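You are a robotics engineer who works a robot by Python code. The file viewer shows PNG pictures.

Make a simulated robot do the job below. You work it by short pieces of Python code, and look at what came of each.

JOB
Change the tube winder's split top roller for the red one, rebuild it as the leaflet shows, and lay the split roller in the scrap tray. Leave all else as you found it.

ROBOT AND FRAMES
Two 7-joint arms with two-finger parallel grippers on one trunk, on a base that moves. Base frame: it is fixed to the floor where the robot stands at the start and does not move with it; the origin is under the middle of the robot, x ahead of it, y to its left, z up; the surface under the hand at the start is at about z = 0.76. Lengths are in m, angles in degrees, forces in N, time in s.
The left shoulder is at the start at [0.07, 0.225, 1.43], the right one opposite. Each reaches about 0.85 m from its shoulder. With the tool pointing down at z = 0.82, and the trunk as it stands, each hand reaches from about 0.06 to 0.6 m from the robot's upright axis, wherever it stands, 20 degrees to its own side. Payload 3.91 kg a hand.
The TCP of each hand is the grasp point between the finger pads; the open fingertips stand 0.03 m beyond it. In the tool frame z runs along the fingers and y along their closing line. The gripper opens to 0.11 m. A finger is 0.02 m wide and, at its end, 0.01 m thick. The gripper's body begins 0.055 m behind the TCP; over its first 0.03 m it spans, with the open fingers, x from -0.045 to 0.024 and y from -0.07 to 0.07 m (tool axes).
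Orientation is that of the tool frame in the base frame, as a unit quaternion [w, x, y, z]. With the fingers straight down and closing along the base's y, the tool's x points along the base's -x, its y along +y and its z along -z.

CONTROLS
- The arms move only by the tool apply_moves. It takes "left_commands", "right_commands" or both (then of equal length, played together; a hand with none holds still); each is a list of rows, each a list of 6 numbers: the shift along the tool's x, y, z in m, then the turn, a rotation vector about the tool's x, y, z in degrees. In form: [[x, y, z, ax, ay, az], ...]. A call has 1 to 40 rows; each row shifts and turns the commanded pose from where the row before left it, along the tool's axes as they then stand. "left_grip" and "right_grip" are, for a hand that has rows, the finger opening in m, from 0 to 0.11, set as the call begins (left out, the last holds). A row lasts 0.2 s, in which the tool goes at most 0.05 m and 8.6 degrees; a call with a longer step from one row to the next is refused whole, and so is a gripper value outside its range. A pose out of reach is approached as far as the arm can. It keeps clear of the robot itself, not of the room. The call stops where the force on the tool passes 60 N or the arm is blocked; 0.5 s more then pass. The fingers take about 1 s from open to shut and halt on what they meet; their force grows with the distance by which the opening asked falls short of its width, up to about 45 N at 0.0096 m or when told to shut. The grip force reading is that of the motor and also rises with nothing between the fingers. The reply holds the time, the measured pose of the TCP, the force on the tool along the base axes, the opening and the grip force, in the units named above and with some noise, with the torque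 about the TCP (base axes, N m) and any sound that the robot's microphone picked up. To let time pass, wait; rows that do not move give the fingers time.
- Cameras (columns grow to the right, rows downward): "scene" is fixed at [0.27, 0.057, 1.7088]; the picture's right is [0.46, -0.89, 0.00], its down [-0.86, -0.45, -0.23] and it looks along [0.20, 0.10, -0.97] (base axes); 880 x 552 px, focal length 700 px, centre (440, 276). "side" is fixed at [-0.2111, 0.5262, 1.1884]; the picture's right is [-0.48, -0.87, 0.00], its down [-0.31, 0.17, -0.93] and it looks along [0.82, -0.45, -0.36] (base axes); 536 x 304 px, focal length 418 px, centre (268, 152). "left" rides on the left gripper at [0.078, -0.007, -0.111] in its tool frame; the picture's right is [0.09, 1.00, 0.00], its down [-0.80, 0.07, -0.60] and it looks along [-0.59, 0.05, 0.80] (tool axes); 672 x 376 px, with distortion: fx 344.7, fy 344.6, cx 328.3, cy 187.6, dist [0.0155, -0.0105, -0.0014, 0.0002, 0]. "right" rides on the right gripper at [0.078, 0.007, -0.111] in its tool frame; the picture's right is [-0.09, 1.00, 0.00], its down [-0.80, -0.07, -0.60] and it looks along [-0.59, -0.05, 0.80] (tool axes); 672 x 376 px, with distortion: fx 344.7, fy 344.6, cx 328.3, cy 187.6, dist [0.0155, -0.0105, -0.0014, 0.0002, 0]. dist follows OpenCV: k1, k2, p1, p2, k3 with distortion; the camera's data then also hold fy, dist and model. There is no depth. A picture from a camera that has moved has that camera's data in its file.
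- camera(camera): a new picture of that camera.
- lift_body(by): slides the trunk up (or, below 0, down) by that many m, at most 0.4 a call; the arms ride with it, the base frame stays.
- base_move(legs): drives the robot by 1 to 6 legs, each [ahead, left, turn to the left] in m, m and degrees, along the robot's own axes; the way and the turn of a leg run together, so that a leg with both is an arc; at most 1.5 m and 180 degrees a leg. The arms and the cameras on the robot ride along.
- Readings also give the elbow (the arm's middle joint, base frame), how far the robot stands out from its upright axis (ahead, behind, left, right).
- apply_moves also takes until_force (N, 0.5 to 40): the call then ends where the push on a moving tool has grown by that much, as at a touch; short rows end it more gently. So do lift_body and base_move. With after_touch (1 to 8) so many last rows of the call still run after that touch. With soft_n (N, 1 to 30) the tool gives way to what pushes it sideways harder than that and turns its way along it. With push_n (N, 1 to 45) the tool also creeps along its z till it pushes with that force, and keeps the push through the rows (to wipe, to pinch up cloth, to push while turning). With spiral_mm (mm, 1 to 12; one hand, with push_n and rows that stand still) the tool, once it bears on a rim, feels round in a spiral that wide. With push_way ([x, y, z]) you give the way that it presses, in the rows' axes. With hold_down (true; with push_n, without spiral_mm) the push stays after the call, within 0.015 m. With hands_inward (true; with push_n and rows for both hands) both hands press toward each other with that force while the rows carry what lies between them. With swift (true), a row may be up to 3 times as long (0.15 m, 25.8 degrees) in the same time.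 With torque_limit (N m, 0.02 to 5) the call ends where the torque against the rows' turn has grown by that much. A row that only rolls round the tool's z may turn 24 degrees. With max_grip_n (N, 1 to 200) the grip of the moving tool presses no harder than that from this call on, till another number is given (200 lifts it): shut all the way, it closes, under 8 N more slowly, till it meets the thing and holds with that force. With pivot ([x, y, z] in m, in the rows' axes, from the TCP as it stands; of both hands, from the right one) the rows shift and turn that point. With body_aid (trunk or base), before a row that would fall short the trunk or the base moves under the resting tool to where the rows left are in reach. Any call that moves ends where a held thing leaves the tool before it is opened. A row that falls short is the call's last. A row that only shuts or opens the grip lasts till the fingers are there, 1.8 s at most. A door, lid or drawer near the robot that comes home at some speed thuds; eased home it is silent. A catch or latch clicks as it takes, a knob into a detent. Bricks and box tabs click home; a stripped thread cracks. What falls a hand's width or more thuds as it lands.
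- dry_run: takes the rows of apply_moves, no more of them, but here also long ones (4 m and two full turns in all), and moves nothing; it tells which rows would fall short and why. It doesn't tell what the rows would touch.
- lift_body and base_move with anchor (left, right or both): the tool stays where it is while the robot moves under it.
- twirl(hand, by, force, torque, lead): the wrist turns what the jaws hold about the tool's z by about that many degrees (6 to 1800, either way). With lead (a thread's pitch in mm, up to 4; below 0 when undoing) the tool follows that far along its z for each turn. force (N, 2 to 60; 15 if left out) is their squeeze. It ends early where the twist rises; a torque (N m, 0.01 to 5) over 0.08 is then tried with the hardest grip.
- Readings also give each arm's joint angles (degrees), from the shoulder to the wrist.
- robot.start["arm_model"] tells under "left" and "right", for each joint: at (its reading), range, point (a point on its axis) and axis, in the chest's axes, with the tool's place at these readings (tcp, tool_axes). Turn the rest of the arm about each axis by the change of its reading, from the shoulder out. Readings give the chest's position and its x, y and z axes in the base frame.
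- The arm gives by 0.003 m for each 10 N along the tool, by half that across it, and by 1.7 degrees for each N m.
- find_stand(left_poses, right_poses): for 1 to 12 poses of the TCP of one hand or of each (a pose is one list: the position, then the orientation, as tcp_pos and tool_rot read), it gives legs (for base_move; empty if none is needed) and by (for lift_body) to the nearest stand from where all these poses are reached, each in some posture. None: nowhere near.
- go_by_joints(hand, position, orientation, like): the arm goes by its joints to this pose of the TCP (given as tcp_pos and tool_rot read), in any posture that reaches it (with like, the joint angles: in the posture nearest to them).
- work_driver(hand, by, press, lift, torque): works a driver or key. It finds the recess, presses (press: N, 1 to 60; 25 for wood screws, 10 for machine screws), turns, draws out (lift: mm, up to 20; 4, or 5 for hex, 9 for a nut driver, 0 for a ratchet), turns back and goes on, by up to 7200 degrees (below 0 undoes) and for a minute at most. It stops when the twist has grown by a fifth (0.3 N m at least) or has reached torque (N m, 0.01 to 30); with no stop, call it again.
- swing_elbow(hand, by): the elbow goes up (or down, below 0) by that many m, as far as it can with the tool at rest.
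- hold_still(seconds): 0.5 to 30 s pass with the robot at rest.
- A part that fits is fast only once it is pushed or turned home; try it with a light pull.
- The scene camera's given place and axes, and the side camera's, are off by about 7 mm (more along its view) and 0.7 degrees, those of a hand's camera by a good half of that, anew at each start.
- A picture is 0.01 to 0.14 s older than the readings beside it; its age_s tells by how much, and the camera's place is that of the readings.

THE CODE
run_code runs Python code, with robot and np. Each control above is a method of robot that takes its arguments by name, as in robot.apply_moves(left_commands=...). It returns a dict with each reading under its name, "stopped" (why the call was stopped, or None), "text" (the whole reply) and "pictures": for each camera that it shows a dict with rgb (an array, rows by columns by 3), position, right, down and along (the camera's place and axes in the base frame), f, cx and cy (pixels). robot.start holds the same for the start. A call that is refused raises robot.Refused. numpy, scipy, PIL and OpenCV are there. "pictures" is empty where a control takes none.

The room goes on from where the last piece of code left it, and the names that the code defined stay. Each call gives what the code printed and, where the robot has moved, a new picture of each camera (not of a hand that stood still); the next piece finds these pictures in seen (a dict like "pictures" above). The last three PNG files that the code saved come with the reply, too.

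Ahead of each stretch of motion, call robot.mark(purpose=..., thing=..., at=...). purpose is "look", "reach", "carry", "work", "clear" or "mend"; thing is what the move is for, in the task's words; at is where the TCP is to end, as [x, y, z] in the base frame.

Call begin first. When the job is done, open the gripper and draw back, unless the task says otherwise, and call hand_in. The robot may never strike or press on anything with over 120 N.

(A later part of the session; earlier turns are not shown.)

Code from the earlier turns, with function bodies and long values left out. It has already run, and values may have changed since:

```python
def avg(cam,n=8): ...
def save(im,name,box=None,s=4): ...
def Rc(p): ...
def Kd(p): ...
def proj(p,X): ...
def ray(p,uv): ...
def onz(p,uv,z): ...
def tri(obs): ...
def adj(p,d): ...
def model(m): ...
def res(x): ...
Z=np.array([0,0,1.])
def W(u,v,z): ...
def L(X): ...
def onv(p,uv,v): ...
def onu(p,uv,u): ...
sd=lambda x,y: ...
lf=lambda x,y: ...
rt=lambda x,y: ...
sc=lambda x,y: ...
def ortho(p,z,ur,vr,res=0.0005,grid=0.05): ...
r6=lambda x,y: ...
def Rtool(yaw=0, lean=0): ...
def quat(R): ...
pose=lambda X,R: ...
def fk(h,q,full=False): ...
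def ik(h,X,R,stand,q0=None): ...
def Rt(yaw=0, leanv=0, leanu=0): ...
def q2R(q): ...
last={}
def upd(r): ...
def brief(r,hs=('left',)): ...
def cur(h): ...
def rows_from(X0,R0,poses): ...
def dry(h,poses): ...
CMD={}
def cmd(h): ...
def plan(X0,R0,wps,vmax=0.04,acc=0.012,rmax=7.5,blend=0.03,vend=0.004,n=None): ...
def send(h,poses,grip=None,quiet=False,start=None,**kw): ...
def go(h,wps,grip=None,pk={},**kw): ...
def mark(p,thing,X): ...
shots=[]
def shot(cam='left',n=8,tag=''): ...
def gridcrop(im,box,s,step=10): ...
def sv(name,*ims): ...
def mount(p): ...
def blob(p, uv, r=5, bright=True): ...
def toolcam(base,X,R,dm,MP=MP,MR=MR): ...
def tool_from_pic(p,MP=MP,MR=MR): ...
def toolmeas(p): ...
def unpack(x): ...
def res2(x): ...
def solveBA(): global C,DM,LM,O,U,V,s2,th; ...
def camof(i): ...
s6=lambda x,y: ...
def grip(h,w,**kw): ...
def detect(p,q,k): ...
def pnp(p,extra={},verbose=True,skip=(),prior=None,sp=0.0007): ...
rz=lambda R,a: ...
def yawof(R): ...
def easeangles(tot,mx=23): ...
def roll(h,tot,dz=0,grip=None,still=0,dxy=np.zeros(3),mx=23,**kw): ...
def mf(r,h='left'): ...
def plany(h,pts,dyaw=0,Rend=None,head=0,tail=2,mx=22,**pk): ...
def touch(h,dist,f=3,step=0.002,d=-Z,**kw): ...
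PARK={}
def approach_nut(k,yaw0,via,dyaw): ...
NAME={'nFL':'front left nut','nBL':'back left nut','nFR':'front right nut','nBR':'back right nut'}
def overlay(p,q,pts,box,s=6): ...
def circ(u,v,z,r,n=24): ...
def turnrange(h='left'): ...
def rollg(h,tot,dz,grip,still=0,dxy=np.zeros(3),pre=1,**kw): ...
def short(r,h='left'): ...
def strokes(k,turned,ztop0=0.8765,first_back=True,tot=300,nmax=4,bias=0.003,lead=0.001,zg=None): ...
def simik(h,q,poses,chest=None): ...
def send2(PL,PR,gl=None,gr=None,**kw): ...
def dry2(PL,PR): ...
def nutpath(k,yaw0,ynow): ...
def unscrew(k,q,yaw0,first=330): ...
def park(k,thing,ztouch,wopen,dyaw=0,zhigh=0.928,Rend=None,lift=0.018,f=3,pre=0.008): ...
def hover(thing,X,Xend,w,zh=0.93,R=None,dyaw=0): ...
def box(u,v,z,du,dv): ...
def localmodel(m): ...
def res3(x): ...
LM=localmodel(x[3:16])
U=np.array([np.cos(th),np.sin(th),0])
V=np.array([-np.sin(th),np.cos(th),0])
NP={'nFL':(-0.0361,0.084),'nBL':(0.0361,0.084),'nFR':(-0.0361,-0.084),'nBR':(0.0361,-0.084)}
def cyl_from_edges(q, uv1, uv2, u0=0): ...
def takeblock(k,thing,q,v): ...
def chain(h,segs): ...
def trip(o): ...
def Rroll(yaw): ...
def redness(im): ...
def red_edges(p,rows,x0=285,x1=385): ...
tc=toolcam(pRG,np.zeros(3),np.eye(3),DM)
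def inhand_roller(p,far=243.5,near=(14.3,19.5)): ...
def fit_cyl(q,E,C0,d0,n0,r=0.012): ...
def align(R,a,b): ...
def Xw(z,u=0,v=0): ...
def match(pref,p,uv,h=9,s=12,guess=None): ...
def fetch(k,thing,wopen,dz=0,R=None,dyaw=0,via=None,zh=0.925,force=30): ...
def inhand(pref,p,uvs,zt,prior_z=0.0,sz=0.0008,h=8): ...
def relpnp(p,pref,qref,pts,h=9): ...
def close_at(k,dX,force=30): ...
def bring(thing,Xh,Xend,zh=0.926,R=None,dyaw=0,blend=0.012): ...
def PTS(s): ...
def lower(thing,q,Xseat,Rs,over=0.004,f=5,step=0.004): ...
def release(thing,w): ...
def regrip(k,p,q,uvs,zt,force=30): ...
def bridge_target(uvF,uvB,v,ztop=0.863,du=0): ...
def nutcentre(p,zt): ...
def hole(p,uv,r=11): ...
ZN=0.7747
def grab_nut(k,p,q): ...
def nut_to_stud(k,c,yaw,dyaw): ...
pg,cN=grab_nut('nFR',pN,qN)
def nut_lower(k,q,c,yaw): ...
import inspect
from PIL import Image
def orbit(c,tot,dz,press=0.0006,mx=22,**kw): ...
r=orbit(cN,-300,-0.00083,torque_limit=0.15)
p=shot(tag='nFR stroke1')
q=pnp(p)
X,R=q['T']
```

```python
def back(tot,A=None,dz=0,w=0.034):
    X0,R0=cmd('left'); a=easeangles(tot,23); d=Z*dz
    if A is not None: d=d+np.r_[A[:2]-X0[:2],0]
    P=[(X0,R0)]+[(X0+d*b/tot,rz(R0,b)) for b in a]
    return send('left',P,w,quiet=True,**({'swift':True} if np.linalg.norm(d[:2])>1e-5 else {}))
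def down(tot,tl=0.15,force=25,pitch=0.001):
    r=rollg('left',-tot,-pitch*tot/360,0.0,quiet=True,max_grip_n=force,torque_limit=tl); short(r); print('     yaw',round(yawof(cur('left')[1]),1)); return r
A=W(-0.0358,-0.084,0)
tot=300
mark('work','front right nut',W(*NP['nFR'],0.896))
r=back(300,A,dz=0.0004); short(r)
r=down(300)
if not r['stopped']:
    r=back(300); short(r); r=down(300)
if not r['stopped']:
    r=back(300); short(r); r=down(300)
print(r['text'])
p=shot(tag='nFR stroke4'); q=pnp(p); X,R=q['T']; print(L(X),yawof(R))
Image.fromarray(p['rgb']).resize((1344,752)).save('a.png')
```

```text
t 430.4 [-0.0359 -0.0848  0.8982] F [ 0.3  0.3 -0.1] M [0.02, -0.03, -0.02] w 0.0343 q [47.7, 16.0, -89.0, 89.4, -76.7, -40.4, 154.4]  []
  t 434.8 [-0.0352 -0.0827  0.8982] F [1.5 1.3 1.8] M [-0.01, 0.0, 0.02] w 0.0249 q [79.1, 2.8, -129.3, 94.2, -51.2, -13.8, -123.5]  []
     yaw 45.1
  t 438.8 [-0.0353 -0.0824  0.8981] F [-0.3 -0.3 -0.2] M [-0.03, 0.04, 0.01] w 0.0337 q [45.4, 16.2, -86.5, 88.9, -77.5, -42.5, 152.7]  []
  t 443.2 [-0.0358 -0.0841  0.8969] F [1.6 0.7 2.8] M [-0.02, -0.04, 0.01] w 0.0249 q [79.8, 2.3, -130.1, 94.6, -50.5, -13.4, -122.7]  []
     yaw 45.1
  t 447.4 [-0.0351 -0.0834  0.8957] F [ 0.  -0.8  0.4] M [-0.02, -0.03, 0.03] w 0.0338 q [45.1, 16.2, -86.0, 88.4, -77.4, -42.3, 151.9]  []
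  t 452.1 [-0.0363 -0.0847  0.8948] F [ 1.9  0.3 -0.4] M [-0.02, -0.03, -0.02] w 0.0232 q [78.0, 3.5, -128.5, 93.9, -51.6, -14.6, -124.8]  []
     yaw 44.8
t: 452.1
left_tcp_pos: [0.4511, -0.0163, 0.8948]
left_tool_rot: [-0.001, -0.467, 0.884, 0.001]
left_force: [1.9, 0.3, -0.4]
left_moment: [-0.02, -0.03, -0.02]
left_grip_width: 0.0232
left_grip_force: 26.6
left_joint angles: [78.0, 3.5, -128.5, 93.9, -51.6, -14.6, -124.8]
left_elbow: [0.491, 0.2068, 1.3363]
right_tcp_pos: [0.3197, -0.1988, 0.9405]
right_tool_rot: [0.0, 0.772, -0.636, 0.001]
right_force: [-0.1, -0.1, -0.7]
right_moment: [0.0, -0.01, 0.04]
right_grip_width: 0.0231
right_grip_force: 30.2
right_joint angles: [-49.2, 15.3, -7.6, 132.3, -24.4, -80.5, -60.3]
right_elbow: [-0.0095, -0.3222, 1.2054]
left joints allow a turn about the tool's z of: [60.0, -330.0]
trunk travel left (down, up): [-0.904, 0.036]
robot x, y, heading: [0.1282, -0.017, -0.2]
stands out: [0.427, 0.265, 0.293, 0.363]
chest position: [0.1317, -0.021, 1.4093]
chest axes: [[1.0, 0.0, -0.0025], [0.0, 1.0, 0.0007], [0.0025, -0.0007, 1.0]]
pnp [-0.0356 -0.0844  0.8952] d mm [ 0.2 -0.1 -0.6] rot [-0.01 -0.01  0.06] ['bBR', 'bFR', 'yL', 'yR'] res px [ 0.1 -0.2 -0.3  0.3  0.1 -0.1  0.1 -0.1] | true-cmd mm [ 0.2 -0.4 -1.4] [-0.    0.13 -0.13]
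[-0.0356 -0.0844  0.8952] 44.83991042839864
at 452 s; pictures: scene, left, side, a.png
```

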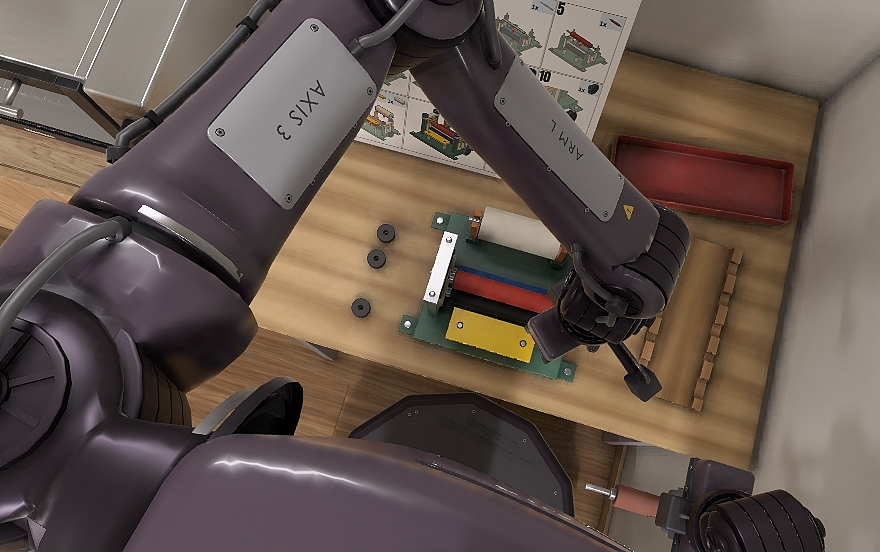

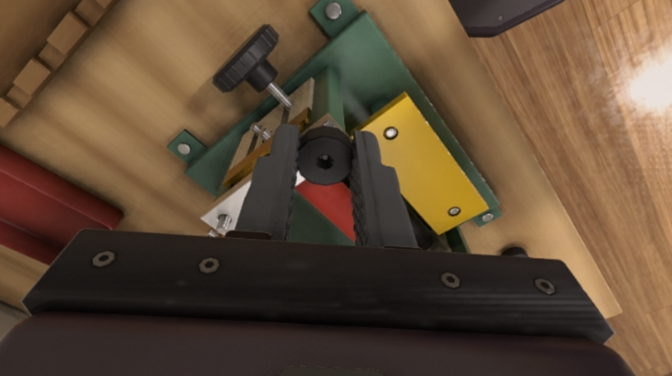

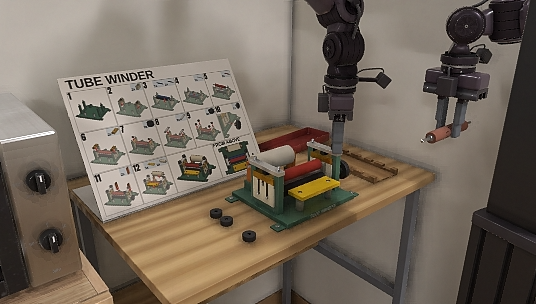

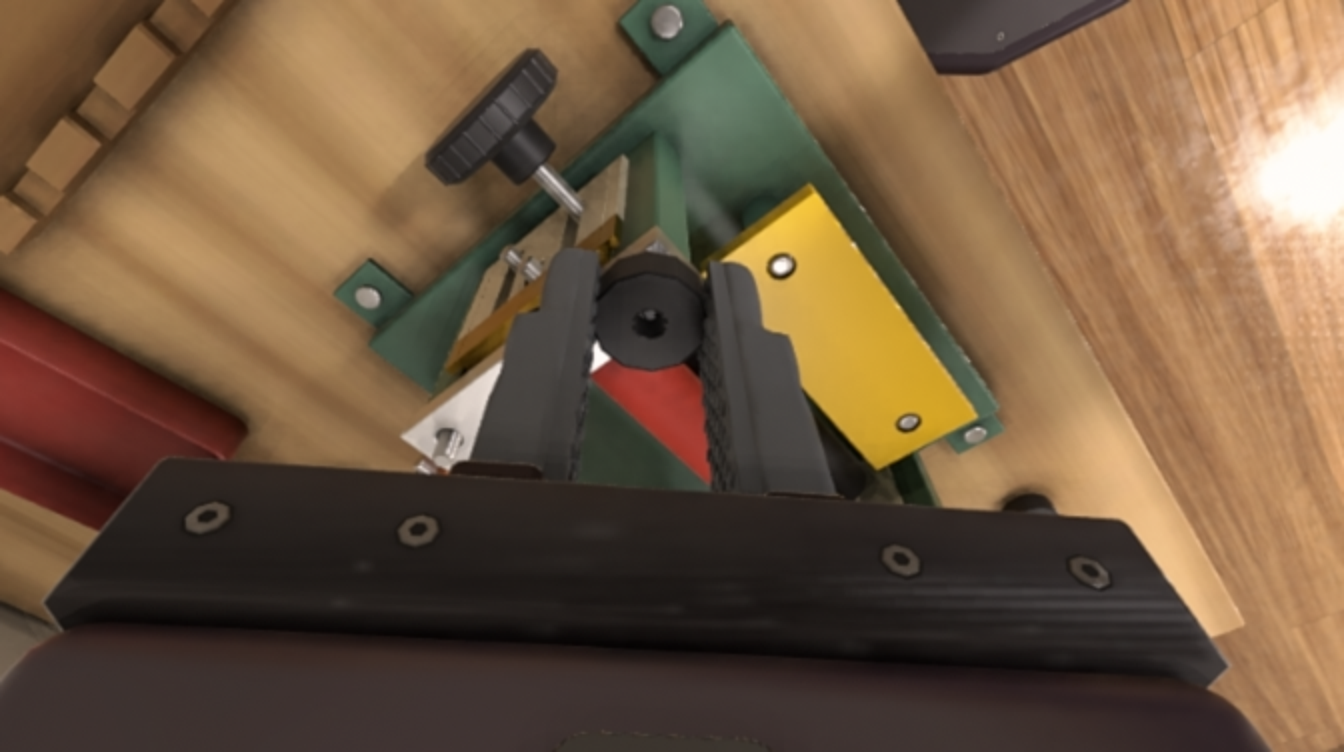

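```python
def slowdown(tot,tl=0.2,force=20,step=9,pitch=0.001,pre=1):
    X0,R0=cmd('left'); n=int(np.ceil(tot/step)); a=-np.arange(1,n+1)*tot/n
    P=[(X0,R0)]*pre+[(X0+Z*pitch*b/360,rz(R0,b)) for b in a]
    y0=yawof(R0)
    r=send('left',P,0.0 if pre else None,quiet=True,max_grip_n=force,torque_limit=tl); short(r); y=yawof(cur('left')[1]); print('     yaw',round(y,1),'turned',round((y0-y)%360,1)); return r
r=back(300,dz=0.0008); short(r)
r=slowdown(300)
print(r['text'])
p=shot(tag='nFR stroke5'); q=pnp(p); X,R=q['T']; print(L(X),yawof(R))
Image.fromarray(p['rgb']).resize((1344,752)).save('a.png')
```

```text
t 456.3 [-0.0349 -0.083   0.8949] F [-0.8 -0.1 -0.3] M [0.03, -0.01, 0.02] w 0.0342 q [43.9, 16.2, -84.5, 88.3, -78.1, -43.5, 151.6]  []
  t 463.8 [-0.035  -0.0839  0.896 ] F [ 2.6  0.4 -1.4] M [-0.01, -0.03, -0.16] w 0.0251 q [78.5, 3.2, -128.9, 94.2, -51.4, -14.5, -80.7] stopped in row 31 (left hand): the torque grew by the amount asked; the commanded pose is now the measured one []
     yaw 88.3 turned 256.7
t: 463.8
left_tcp_pos: [0.4523, -0.0153, 0.896]
left_tool_rot: [-0.003, 0.762, -0.648, 0.0]
left_force: [2.6, 0.4, -1.4]
left_moment: [-0.01, -0.03, -0.16]
left_grip_width: 0.0251
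left_grip_force: 17.7
left_joint angles: [78.5, 3.2, -128.9, 94.2, -51.4, -14.5, -80.7]
left_elbow: [0.4932, 0.2062, 1.3366]
right_tcp_pos: [0.3197, -0.199, 0.9403]
right_tool_rot: [0.0, 0.772, -0.636, 0.001]
right_force: [0.3, -0.5, -1.3]
right_moment: [0.02, 0.0, 0.03]
right_grip_width: 0.0231
right_grip_force: 29.4
right_joint angles: [-49.2, 15.3, -7.6, 132.3, -24.4, -80.5, -60.3]
right_elbow: [-0.0073, -0.3215, 1.2032]
left joints allow a turn about the tool's z of: [100.0, -280.0]
trunk travel left (down, up): [-0.905, 0.035]
robot x, y, heading: [0.1282, -0.017, -0.2]
stands out: [0.428, 0.265, 0.293, 0.364]
chest position: [0.1334, -0.0219, 1.4088]
chest axes: [[1.0, -0.0001, -0.0026], [0.0001, 1.0, 0.0009], [0.0026, -0.0009, 1.0]]
stopped in row 31 (left hand): the torque grew by the amount asked; the commanded pose is now the measured one
pnp [-0.0357 -0.0842  0.8952] d mm [ 0.1 -0.2 -0.8] rot [-0.01  0.03 -0.02] ['bBR', 'bFR'] res px [ 0.2 -0.1 -0.2 -0. ] | true-cmd mm [-0.7 -0.3 -0.8] [ 0.02  0.05 -0.01]
[-0.0357 -0.0842  0.8952] 88.30226016036352
at 464 s; pictures: scene, left, side, a.png
```

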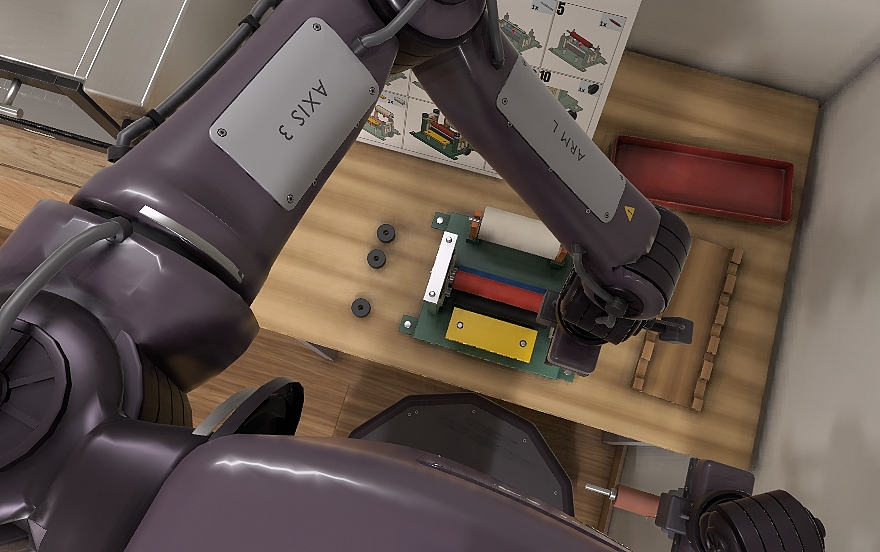

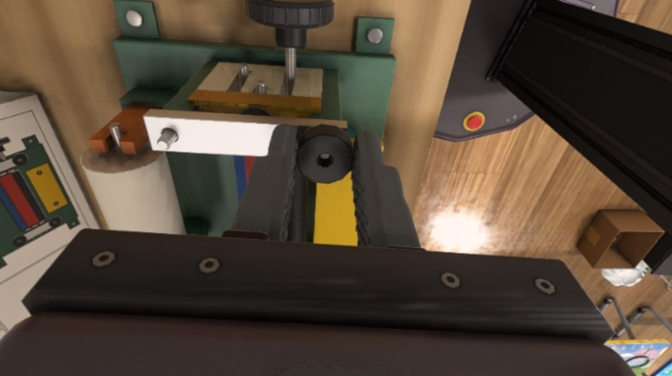

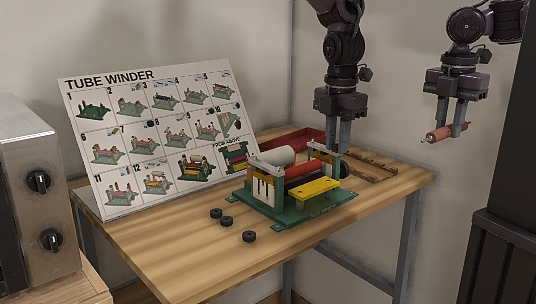

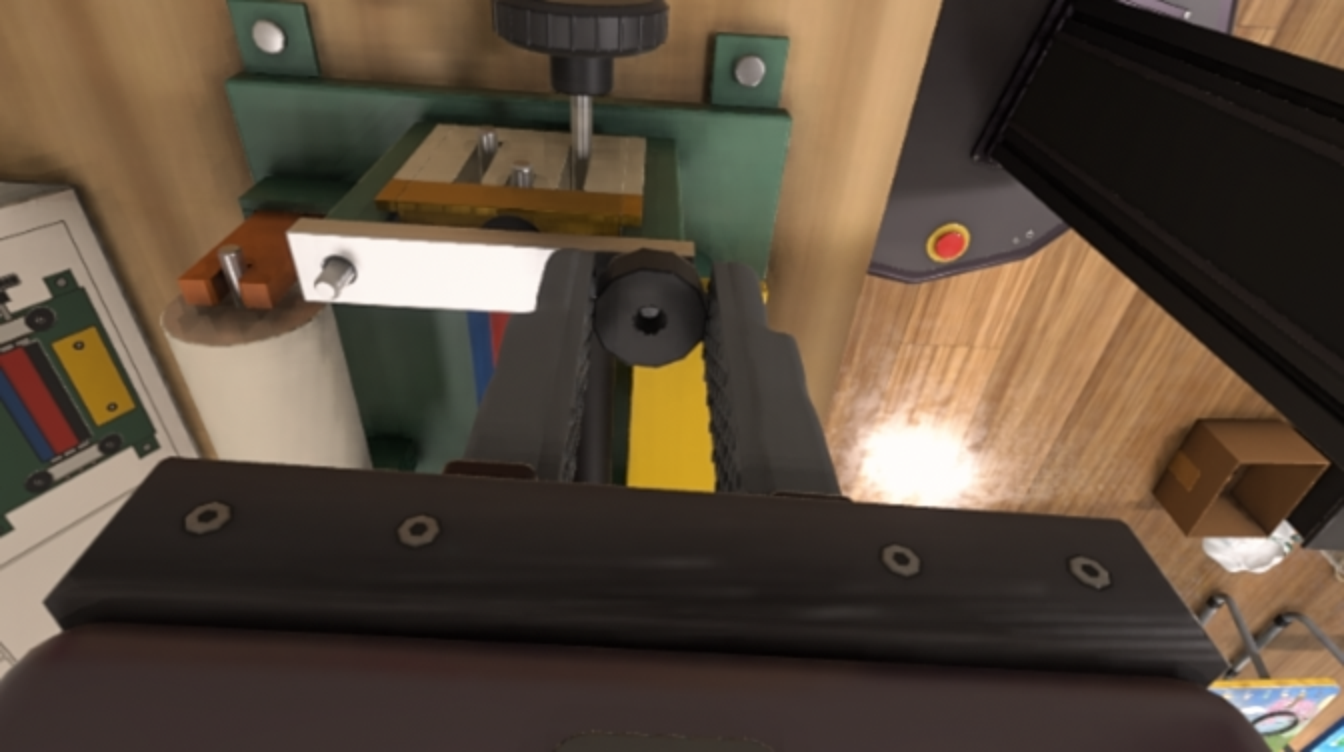

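```python
rs=[robot.camera(camera='left') for i in range(6)]
print(rs[0].keys())
try: print(np.mean([r['left_moment'] for r in rs],0),np.mean([r['left_force'] for r in rs],0))
except Exception as e: print(e)
uv=hole(p,(325,160)); 
X,R=q['T']
for zt in (0.8774,0.878,0.879): print(zt,L(onz(q,[uv],zt)[0]))
sv('a.png',overlay(p,q,circ(*NP['nFR'],0.8774,0.0125,24)+circ(*NP['nFR'],0.863,0.0125,24),(270,100,380,210),7))
print([ (i,s['tag']) for i,s in enumerate(shots)][:60])
```

```text
dict_keys(['stopped', 'text', 'taken', 'pictures'])
'left_moment'
0.8774 [-0.0358 -0.0836  0.8774]
0.878 [-0.0358 -0.084   0.878 ]
0.879 [-0.0358 -0.0846  0.879 ]
[(0, 'afterbase'), (1, 'overFL'), (2, 'nutFL gripped'), (3, 'nutFL turned'), (4, 'nutFL twirled'), (5, ''), (6, 'nutFL s1'), (7, 'nutFL lifted'), (8, ''), (9, 'nutFL down'), (10, 'nutFL released'), (11, 'nBL hover'), (12, 'nBL s1'), (13, 'nBL pull'), (14, 'nBL s2'), (15, 'nBL pull2'), (16, 'nBL s'), (17, 'nBL down'), (18, 'nBL released'), (19, 'nBR hover'), (20, 'nBR free'), (21, 'nBR down'), (22, 'nBR released'), (23, 'nFR hover'), (24, 'nFR free'), (25, 'nFR lifted'), (26, 'nFR down'), (27, 'nFR released'), (28, 'left bridge hover'), (29, 'brL gripped'), (30, 'brL lifted'), (31, ''), (32, 'brL down'), (33, 'brL released'), (34, ''), (35, 'right bridge hover'), (36, 'brR gripped'), (37, 'brR lifted'), (38, 'brR down'), (39, 'brR released'), (40, 'left pressure block hover'), (41, 'gL gripped'), (42, 'gL lifted'), (43, ''), (44, 'gL down'), (45, 'gL released'), (46, 'right pressure block with its buffer hover'), (47, 'gR gripped'), (48, 'gR lifted'), (49, 'gR down'), (50, 'gR released'), (51, ''), (52, 'split hover'), (53, 'split lifted'), (54, ''), (55, ''), (56, 'red hover'), (57, ''), (58, 'red gripped'), (59, '')]
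at 464 s; pictures: a.png
```

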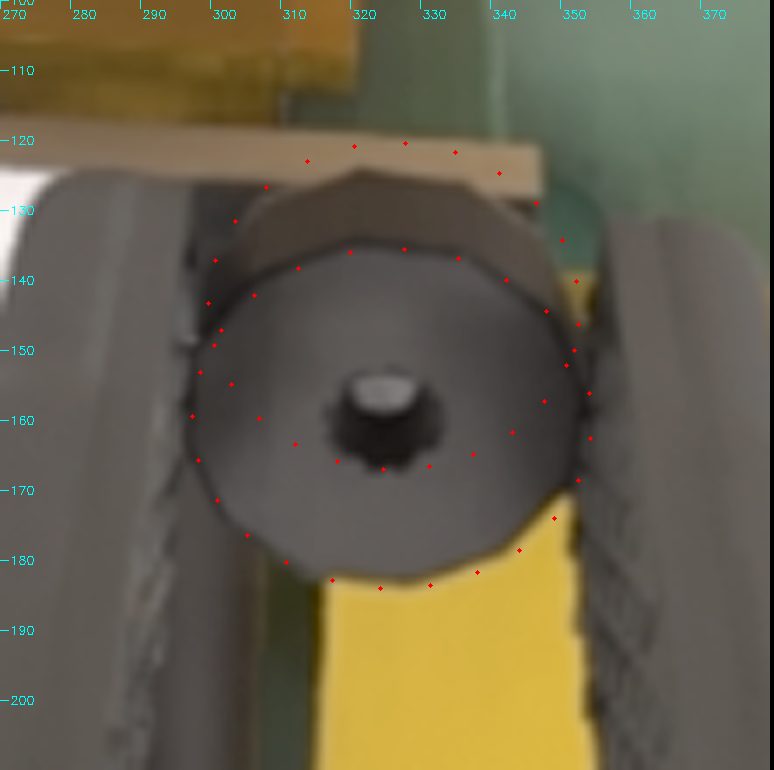

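```python
X0,R0=cmd('left'); y0=yawof(R0)
P=[(X0,rz(R0,-1.5*(i+1))) for i in range(20)]
r=send('left',P,quiet=True,max_grip_n=30,torque_limit=0.42); short(r); print(y0-yawof(cur('left')[1])); print(r['text'].split('\n')[-3:])
p2=shot(tag='nFR snug'); q2=pnp(p2)
sv('a.png',overlay(p,q,[W(0,0,0.8)],(280,110,370,200),7),overlay(p2,q2,[W(0,0,0.8)],(280,110,370,200),7))
```

```text
t 468.9 [-0.0348 -0.0836  0.8961] F [2.6 0.2 1.3] M [-0.05, 0.1, 0.21] w 0.023 q [78.4, 3.9, -128.8, 94.6, -50.9, -14.9, -110.5]  []
29.449242608470996
['stands out: [0.428, 0.265, 0.294, 0.364]', 'chest position: [0.1333, -0.022, 1.4088]', 'chest axes: [[1.0, -0.0001, -0.0026], [0.0001, 1.0, 0.001], [0.0026, -0.001, 1.0]]']
pnp [-0.0352 -0.084   0.8954] d mm [ 0.3 -0.7 -0.4] rot [-0.04 -0.02  0.05] ['bBR', 'bFR'] res px [ 0.1  0.  -0.2 -0.1] | true-cmd mm [-0.2 -0.  -0.6] [-0.38  0.18  0.66]
at 469 s; pictures: scene, left, side, a.png
```

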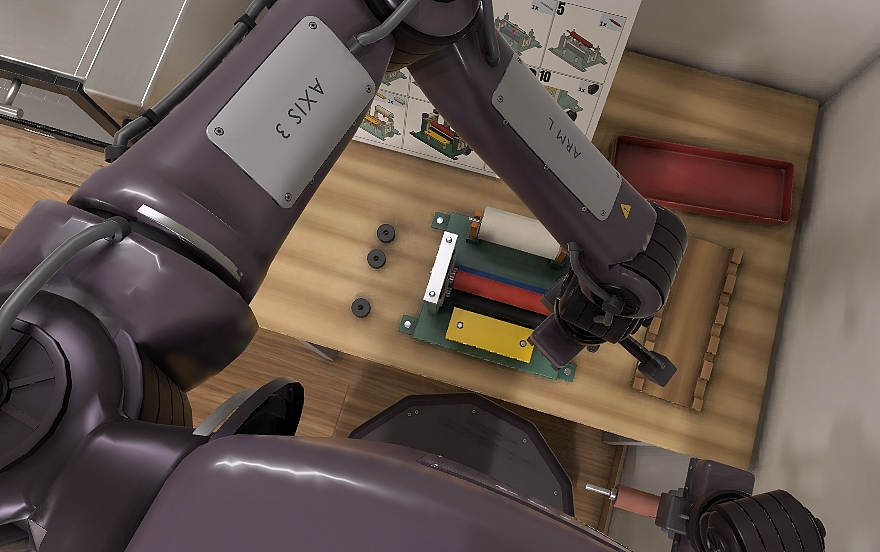

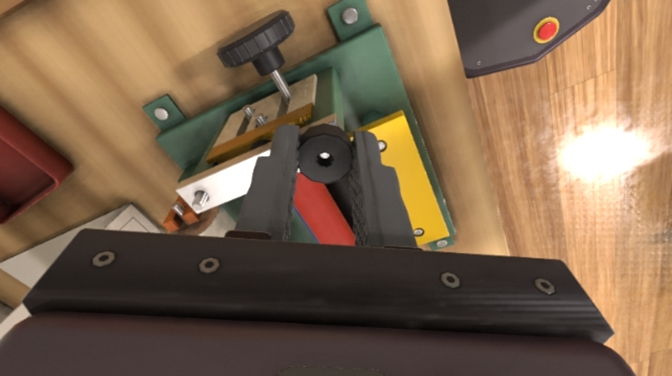

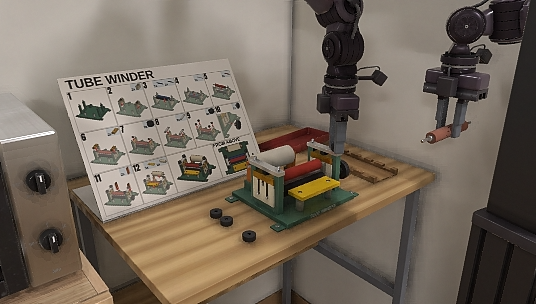

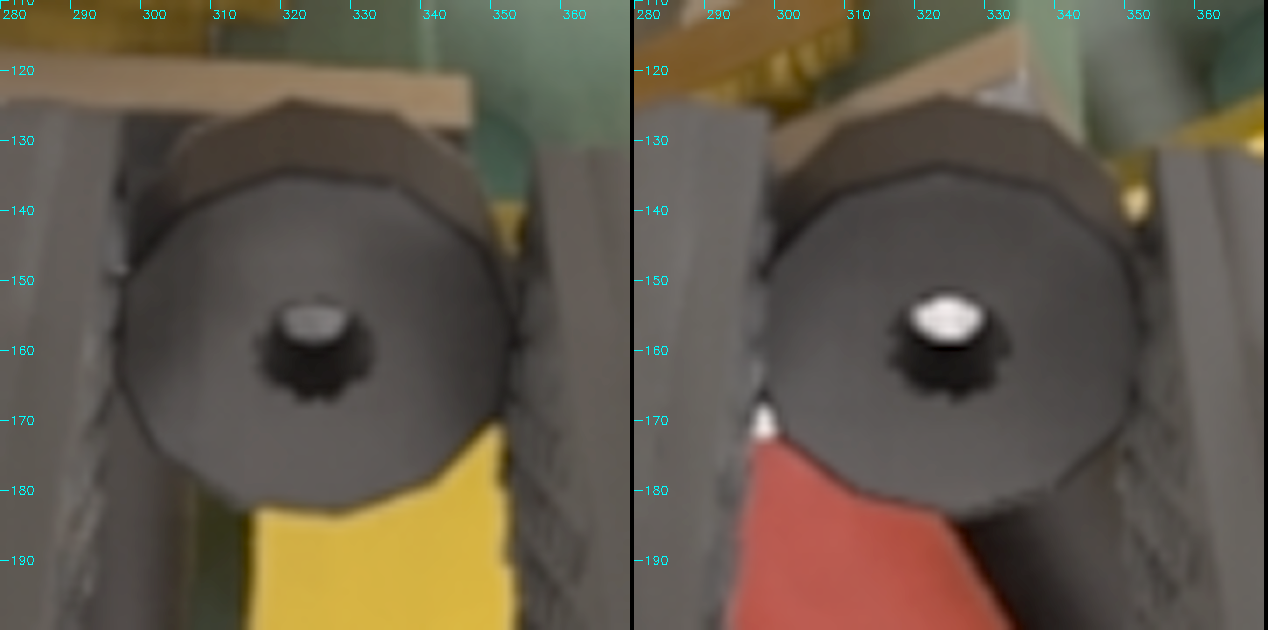

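```python
import cv2
def rect(p,q,zt,c,half=0.016,n=480):
    X,R=q['T']; g=np.linspace(-half,half,n); xx,yy=np.meshgrid(g,g)
    P=np.stack([W(c[0]-a,c[1]-b,zt) for a,b in zip(yy.ravel()[::1],xx.ravel()[::1])]) if False else (W(c[0],c[1],zt)[None]-yy.ravel()[:,None]*U-xx.ravel()[:,None]*V)
    uv=proj(q,P).astype(np.float32)-0.5
    im=cv2.remap(p['rgb'],uv[:,0].reshape(n,n),uv[:,1].reshape(n,n),cv2.INTER_CUBIC)
    return np.clip((im.astype(float)/255)**0.6*330,0,255).astype(np.uint8)
pa=shot(n=24,tag='x'); qa=pnp(pa)
ims=[rect(p,q,0.8776,NP['nFR']),rect(pa,qa,0.8776,NP['nFR'])]
for i in (23,): 
    qq=pnp(shots[i]); ims.append(rect(shots[i],qq,0.8776,NP['nFR']))
sv('a.png',*ims)
```

```text
pnp [-0.0352 -0.084   0.8954] d mm [ 0.3 -0.7 -0.4] rot [-0.04 -0.02  0.05] ['bBR', 'bFR'] res px [ 0.1  0.  -0.2 -0.1] | true-cmd mm [-0.2 -0.  -0.6] [-0.38  0.18  0.66]
pnp [-0.0345 -0.0852  0.9118] d mm [ 0.5 -0.4 -0. ] rot [-0.01  0.01 -0.07] ['bBR', 'yL', 'yR'] res px [-0.  -0.2  0.   0.1 -0.1  0.1] | true-cmd mm [ 0.4 -1.3 15.8] [ -0.04   0.6  -13.09]
at 469 s; pictures: a.png
```

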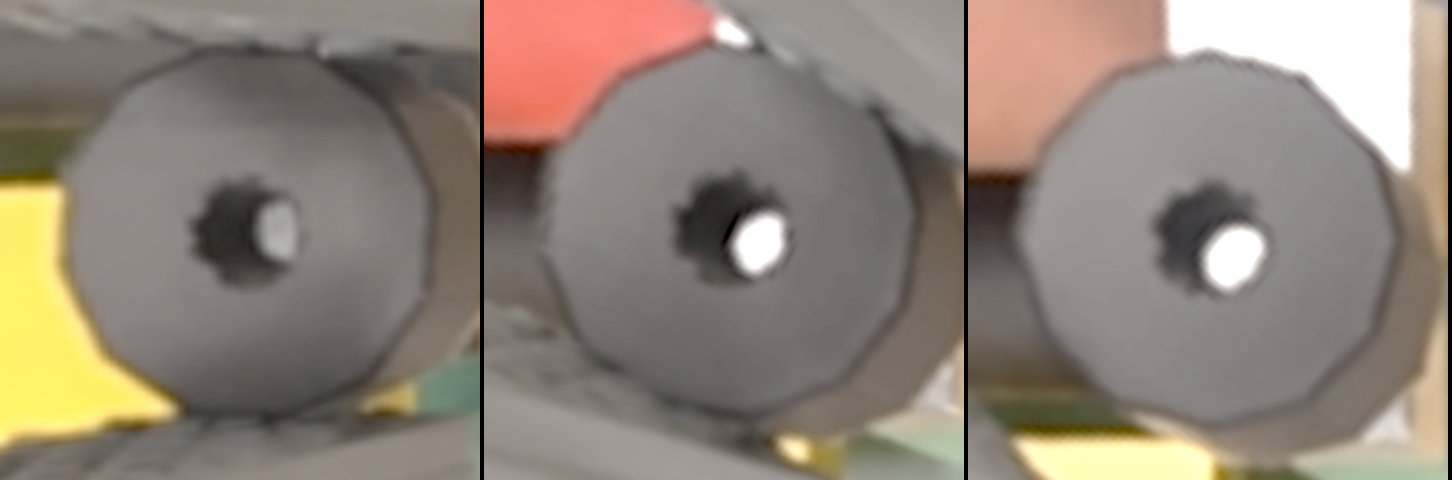

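```python
X0,R0=cmd('left'); y0=yawof(cur('left')[1])
P=[(X0,rz(R0,-1.5*(i+1))) for i in range(10)]
r=send('left',P,quiet=True,torque_limit=0.15); short(r); print(y0-yawof(cur('left')[1])); print(r['text'].split('\n')[-2:], r['left_grip_force'])
pb=shot(n=16,tag='nFR snug2'); qb=pnp(pb)
sv('a.png',rect(pa,qa,0.8776,NP['nFR']),rect(pb,qb,0.8776,NP['nFR']))
```

```text
t 472.4 [-0.0347 -0.0837  0.8961] F [-1.4 -2.1 -0.6] M [-0.12, -0.2, -0.03] w 0.023 q [77.3, 4.4, -127.7, 93.7, -51.9, -15.2, -121.5] stopped in row 8 (left hand): the torque grew by the amount asked; the commanded pose is now the measured one []
9.794600620377466
['chest axes: [[1.0, -0.0001, -0.002], [0.0001, 1.0, 0.0009], [0.002, -0.0009, 1.0]]', 'stopped in row 8 (left hand): the torque grew by the amount asked; the commanded pose is now the measured one'] 26.5
pnp [-0.0354 -0.0841  0.8956] d mm [ 0.1 -0.6  0. ] rot [-0.01  0.    0.02] ['bBR', 'bFR', 'yL', 'yR'] res px [ 0.  -0.2 -0.4  0.1  0.2  0.1  0.1 -0.1] | true-cmd mm [-0.7 -0.4 -0.5] [0.03 0.02 0.02]
at 472 s; pictures: scene, left, side, a.png
```

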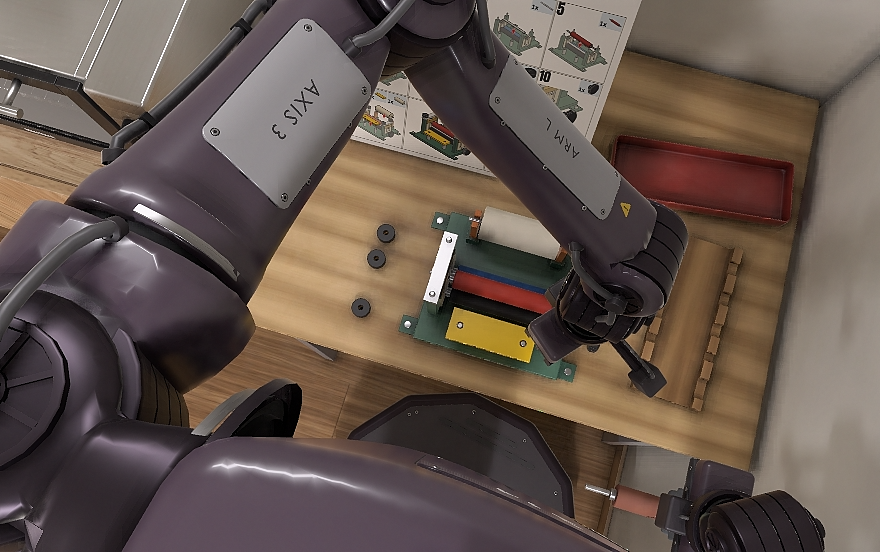

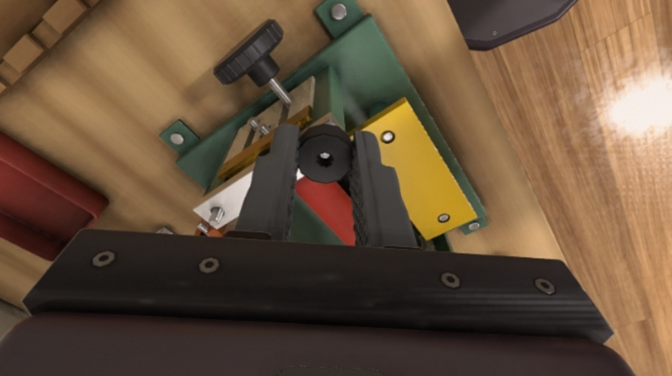

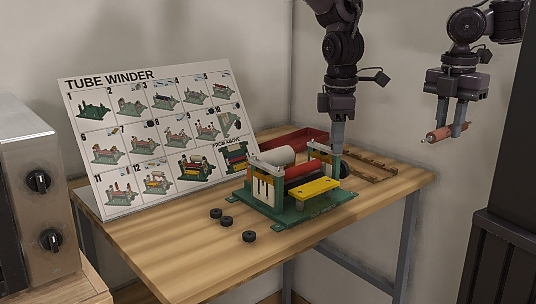

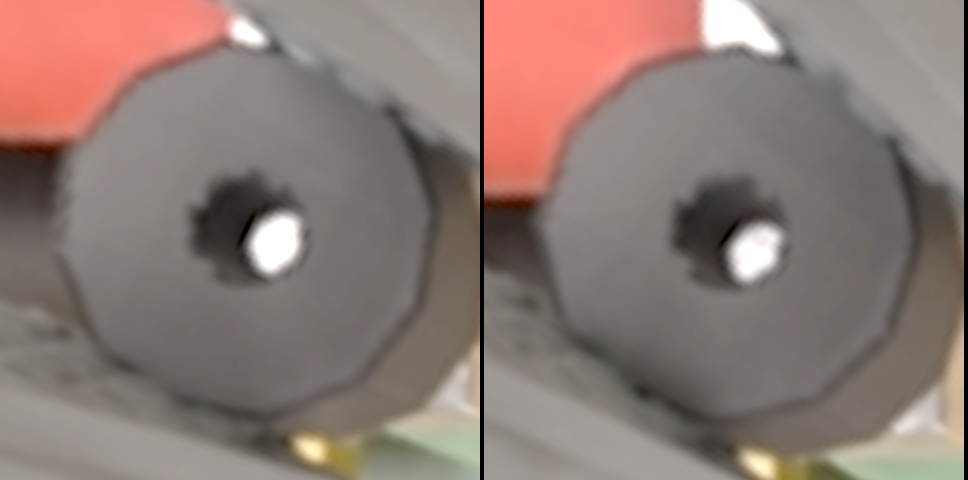

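```python
p,q=release('front right nut',0.036)
y=yawof(cmd('left')[1]); dy=(-15-y)%360; print(y,dy,NAME)
p,q=fetch('nBR',NAME['nBR'],0.038,dz=0.002,zh=0.922,R=Rt(-15),dyaw=dy)
X,R=q['T']; zt=X[2]-ZN
uv=hole(p,proj(tc,[(0.001,0,zt)])[0]); uv=hole(p,uv); print(onz(tc,[uv],zt)[0],uv)
sv('a.png',overlay(p,q,[W(0,0,0.8)],(250,80,410,220),6))
```

```text
t 473.4 [-0.0355 -0.0831  0.8959] F [-0.66 -0.22 -0.49] M [-0.02, -0.01, -0.02] w 0.0365 q [77.3, 4.5, -127.7, 93.8, -51.9, -15.1, -121.6]  []
pnp [-0.0352 -0.0834  0.8956] d mm [ 0.4 -0.1 -0.6] rot [0.   0.02 0.02] ['bBR', 'bFR', 'yL'] res px [ 0.2 -0.3 -0.3  0.2  0.1 -0. ] | true-cmd mm [-0.5  0.3 -0.5] [0.12 0.06 0.05]
49.115734463880074 295.8842655361199 {'nFL': 'front left nut', 'nBL': 'back left nut', 'nFR': 'front right nut', 'nBR': 'back right nut'}
  t 479.5 [0.0102 0.1805 0.794 ] F [0.  0.4 0.6] M [-0.01, 0.03, -0.03] w 0.0381 q [39.5, 52.3, -95.3, 87.7, -40.0, -26.4, 110.5]  []
pnp [0.0096 0.1802 0.7942] d mm [0. 0. 0.] rot [0. 0. 0.] [] res px [] | true-cmd mm [-0.1 -0.3 -1.2] [0.04 0.02 0.04]
[ 0.0021 -0.0004  0.0195] [324.3113 154.3833]
at 480 s; pictures: scene, left, side, a.png
```

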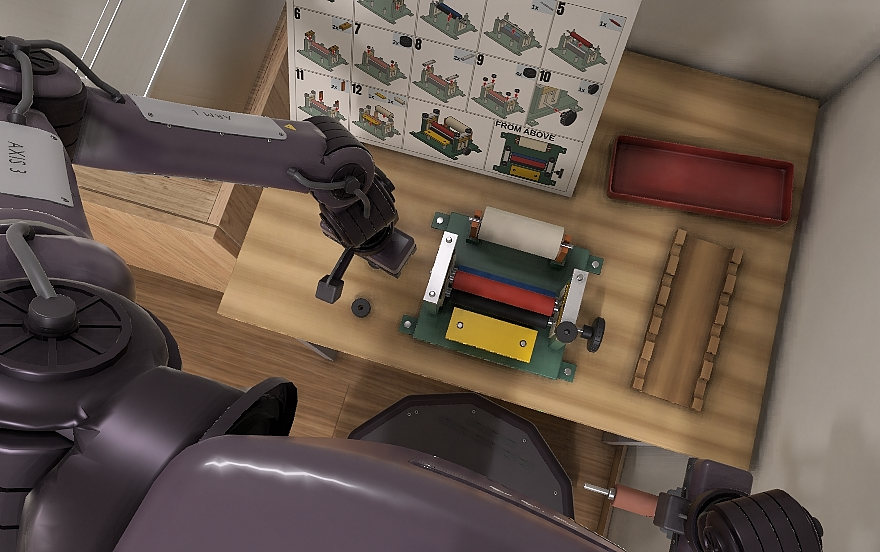

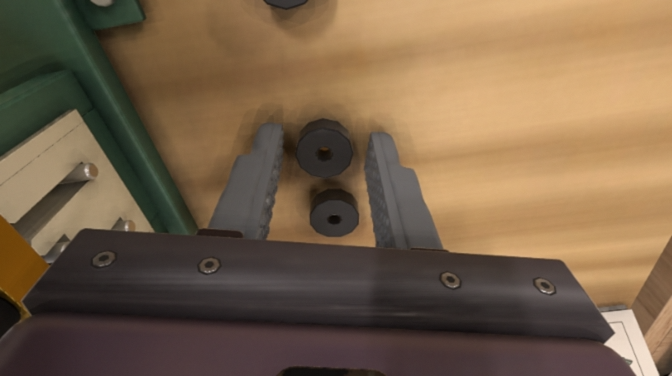

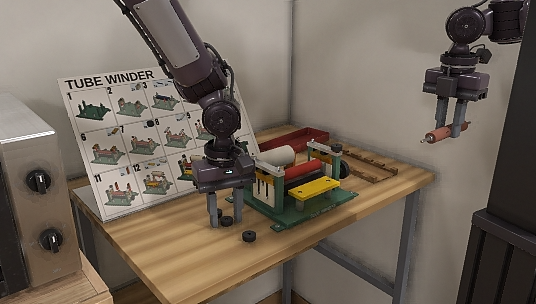

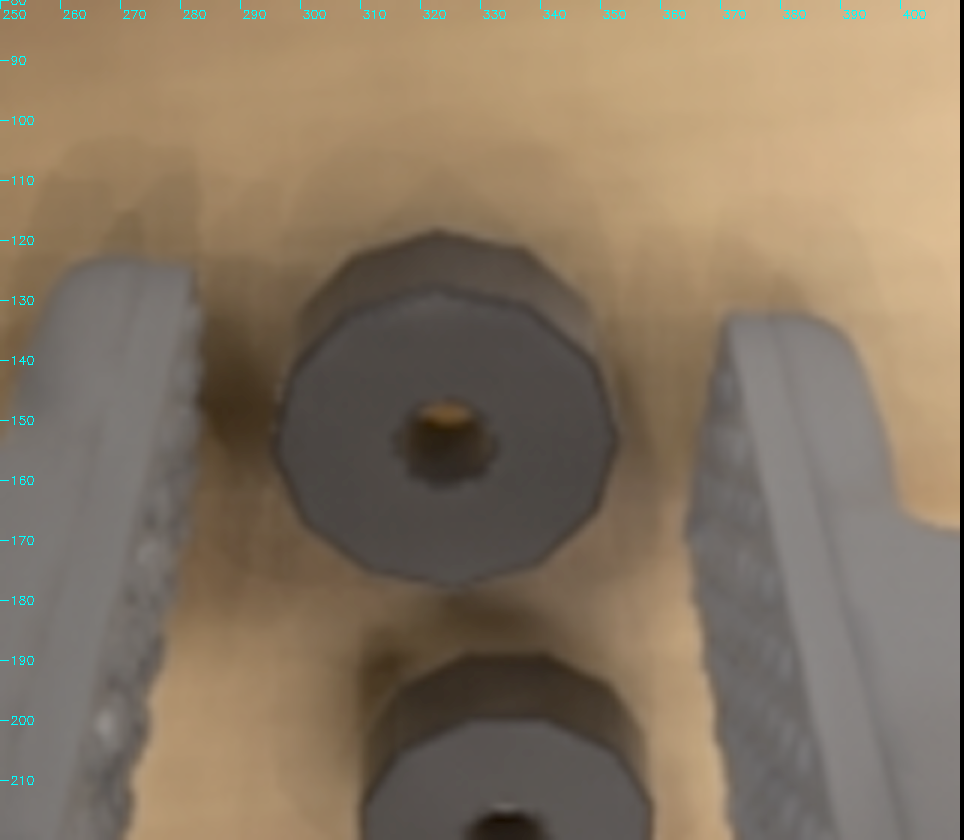

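```python
pg,cN=grab_nut('nBR',p,q)
assert 0.021<last['left_grip_width']<0.027
p,q=nut_to_stud('nBR',cN,-15,0)
uv=hole(p,(325,160)); print(uv, onz(tc,[uv],cN[2])[0],cN)
```

```text
nut at [ 0.0021 -0.0004  0.0195] [324.3113 154.3833]
  t 481.4 [0.0079 0.1802 0.7941] F [ 0.01 -0.25 -0.09] M [-0.01, 0.02, 0.0] w 0.0246 q [39.1, 52.7, -95.4, 87.9, -38.9, -26.3, 109.9]  []
pnp [0.0078 0.1806 0.7939] d mm [0. 0. 0.] rot [0. 0. 0.] [] res px [] | true-cmd mm [0.1 0.3 1.4] [-0.44 -0.34  0.09]
in hand [-0.0002 -0.      0.0192] [324.8217 159.4168]
  t 484.9 [ 0.0351 -0.0835  0.911 ] F [-0.5 -0.4 -0.2] M [0.01, -0.01, 0.02] w 0.0246 q [54.4, 16.4, -88.8, 81.8, -73.9, -32.4, 146.3]  []
pnp [ 0.0346 -0.0836  0.9115] d mm [ 0.5 -0.6 -0.2] rot [-0.05 -0.04 -0.06] ['bBL'] res px [-0.1  0.1] | true-cmd mm [-1.2  0.3  1.8] [-0.38 -0.3   0.08]
nut off stud mm [-1.2  0.2  6.3]
[325.4406 160.0434] [-0.0005  0.0003  0.0192] [-0.0002 -0.      0.0192]
at 485 s; pictures: scene, left, side, a.png
```

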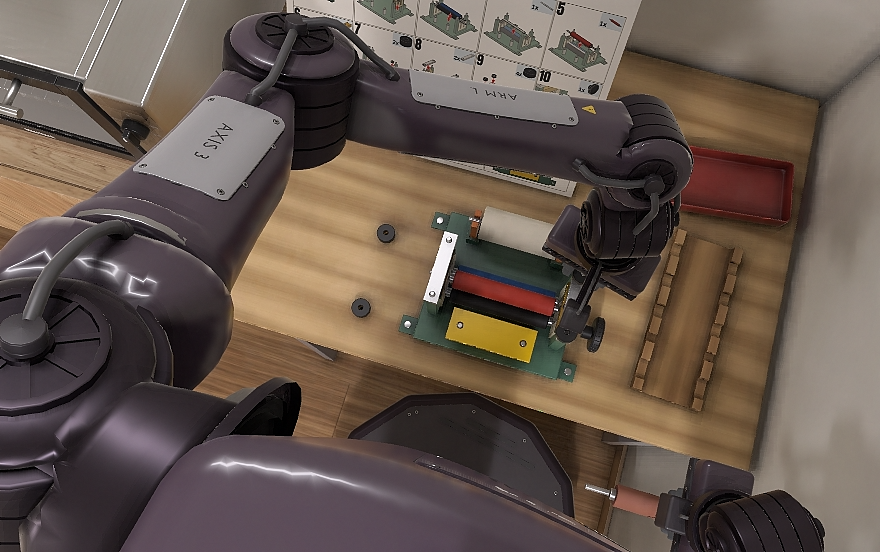

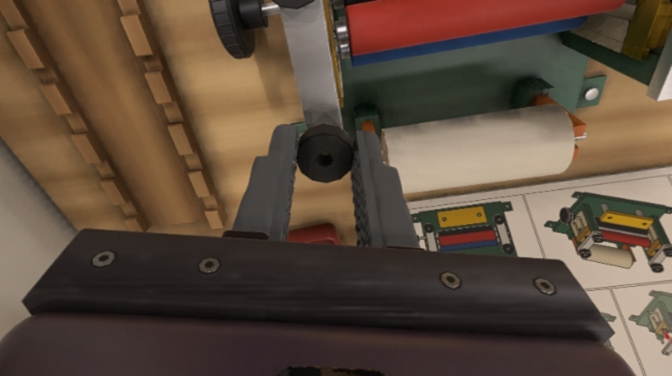

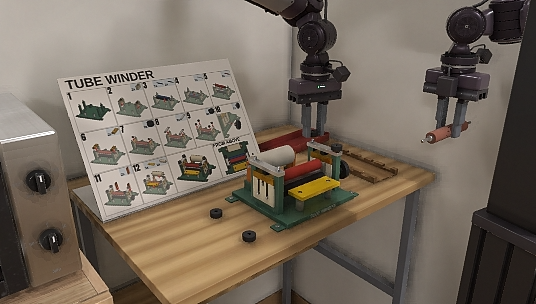

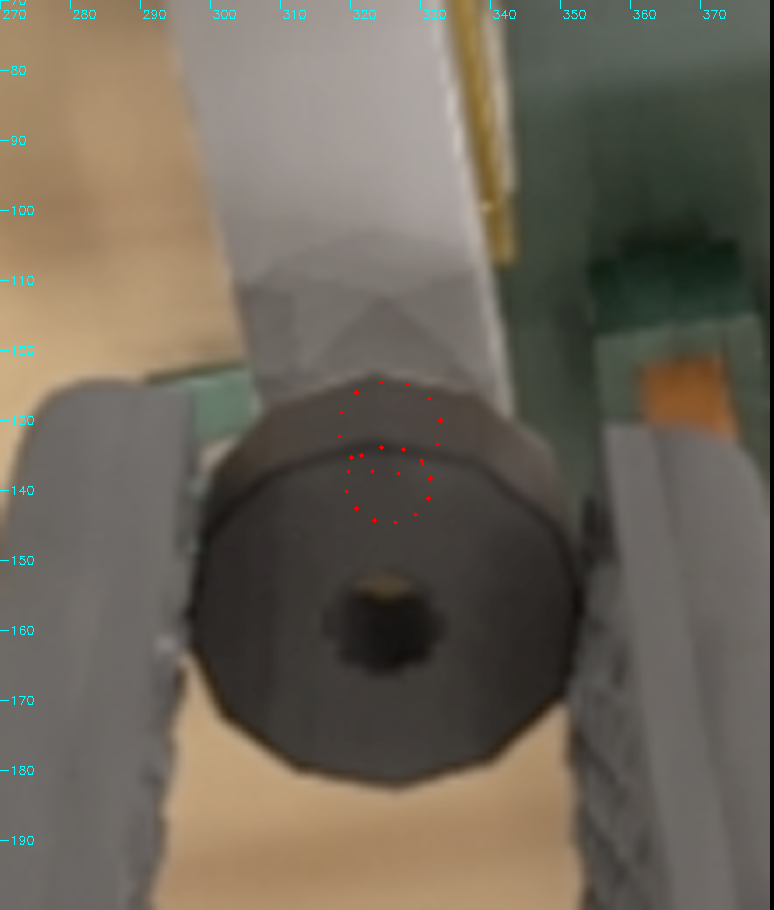

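```python
pts=circ(*NP['nFR'],0.8774,0.0125,24)+circ(*NP['nFR'],0.8774,0.00375,10)+[W(u,v,0.863) for u in np.linspace(-0.02,0.03,11) for v in(-0.0932,-0.0748)]+[W(*LM[k]) for k in LM]
print(LM)
sv('a.png',overlay(p,q,pts,(250,0,400,140),7))
sv('b.png',overlay(p,q,pts,(500,0,672,160),6))
```

```text
{'bBL': (np.float64(0.08800424136885122), np.float64(0.11221211388277905), np.float64(0.7660775415830862)), 'bBR': (np.float64(0.08800424136885122), np.float64(-0.11221211388277905), np.float64(0.7660775415830862)), 'bFL': (np.float64(-0.06584942863128775), np.float64(0.11221211388277905), np.float64(0.7660775415830862)), 'bFR': (np.float64(-0.06584942863128775), np.float64(-0.11221211388277905), np.float64(0.7660775415830862)), 'nBL': (np.float64(0.036131024170126154), np.float64(0.08396147739979344), np.float64(0.8774216760319283)), 'nBR': (np.float64(0.036131024170126154), np.float64(-0.08396147739979344), np.float64(0.8774216760319283)), 'nFL': (np.float64(-0.036131024170126154), np.float64(0.08396147739979344), np.float64(0.8774216760319283)), 'nFR': (np.float64(-0.036131024170126154), np.float64(-0.08396147739979344), np.float64(0.8774216760319283)), 'yL': (np.float64(-0.05388322122489095), np.float64(0.04191508278698323), np.float64(0.8115201653844493)), 'yR': (np.float64(-0.05388322122489095), np.float64(-0.04191508278698323), np.float64(0.8115201653844493)), 'cBL': (np.float64(-0.03299149137261308), np.float64(0.05619689920568575), np.float64(0.8115201653844493)), 'cBR': (np.float64(-0.03299149137261308), np.float64(-0.05619689920568575), np.float64(0.8115201653844493)), 'cFL': (np.float64(-0.07576805799345593), np.float64(0.05619689920568575), np.float64(0.8115201653844493)), 'cFR': (np.float64(-0.07576805799345593), np.float64(-0.05619689920568575), np.float64(0.8115201653844493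)), 'sBL': (np.float64(0.036131024170126154), np.float64(0.08396147739979344), np.float64(0.8716498595656001)), 'sBR': (np.float64(0.036131024170126154), np.float64(-0.08396147739979344), np.float64(0.8716498595656001)), 'sFL': (np.float64(-0.036131024170126154), np.float64(0.08396147739979344), np.float64(0.8716498595656001)), 'sFR': (np.float64(-0.036131024170126154), np.float64(-0.08396147739979344), np.float64(0.8716498595656001))}
at 485 s; pictures: a.png, b.png
```

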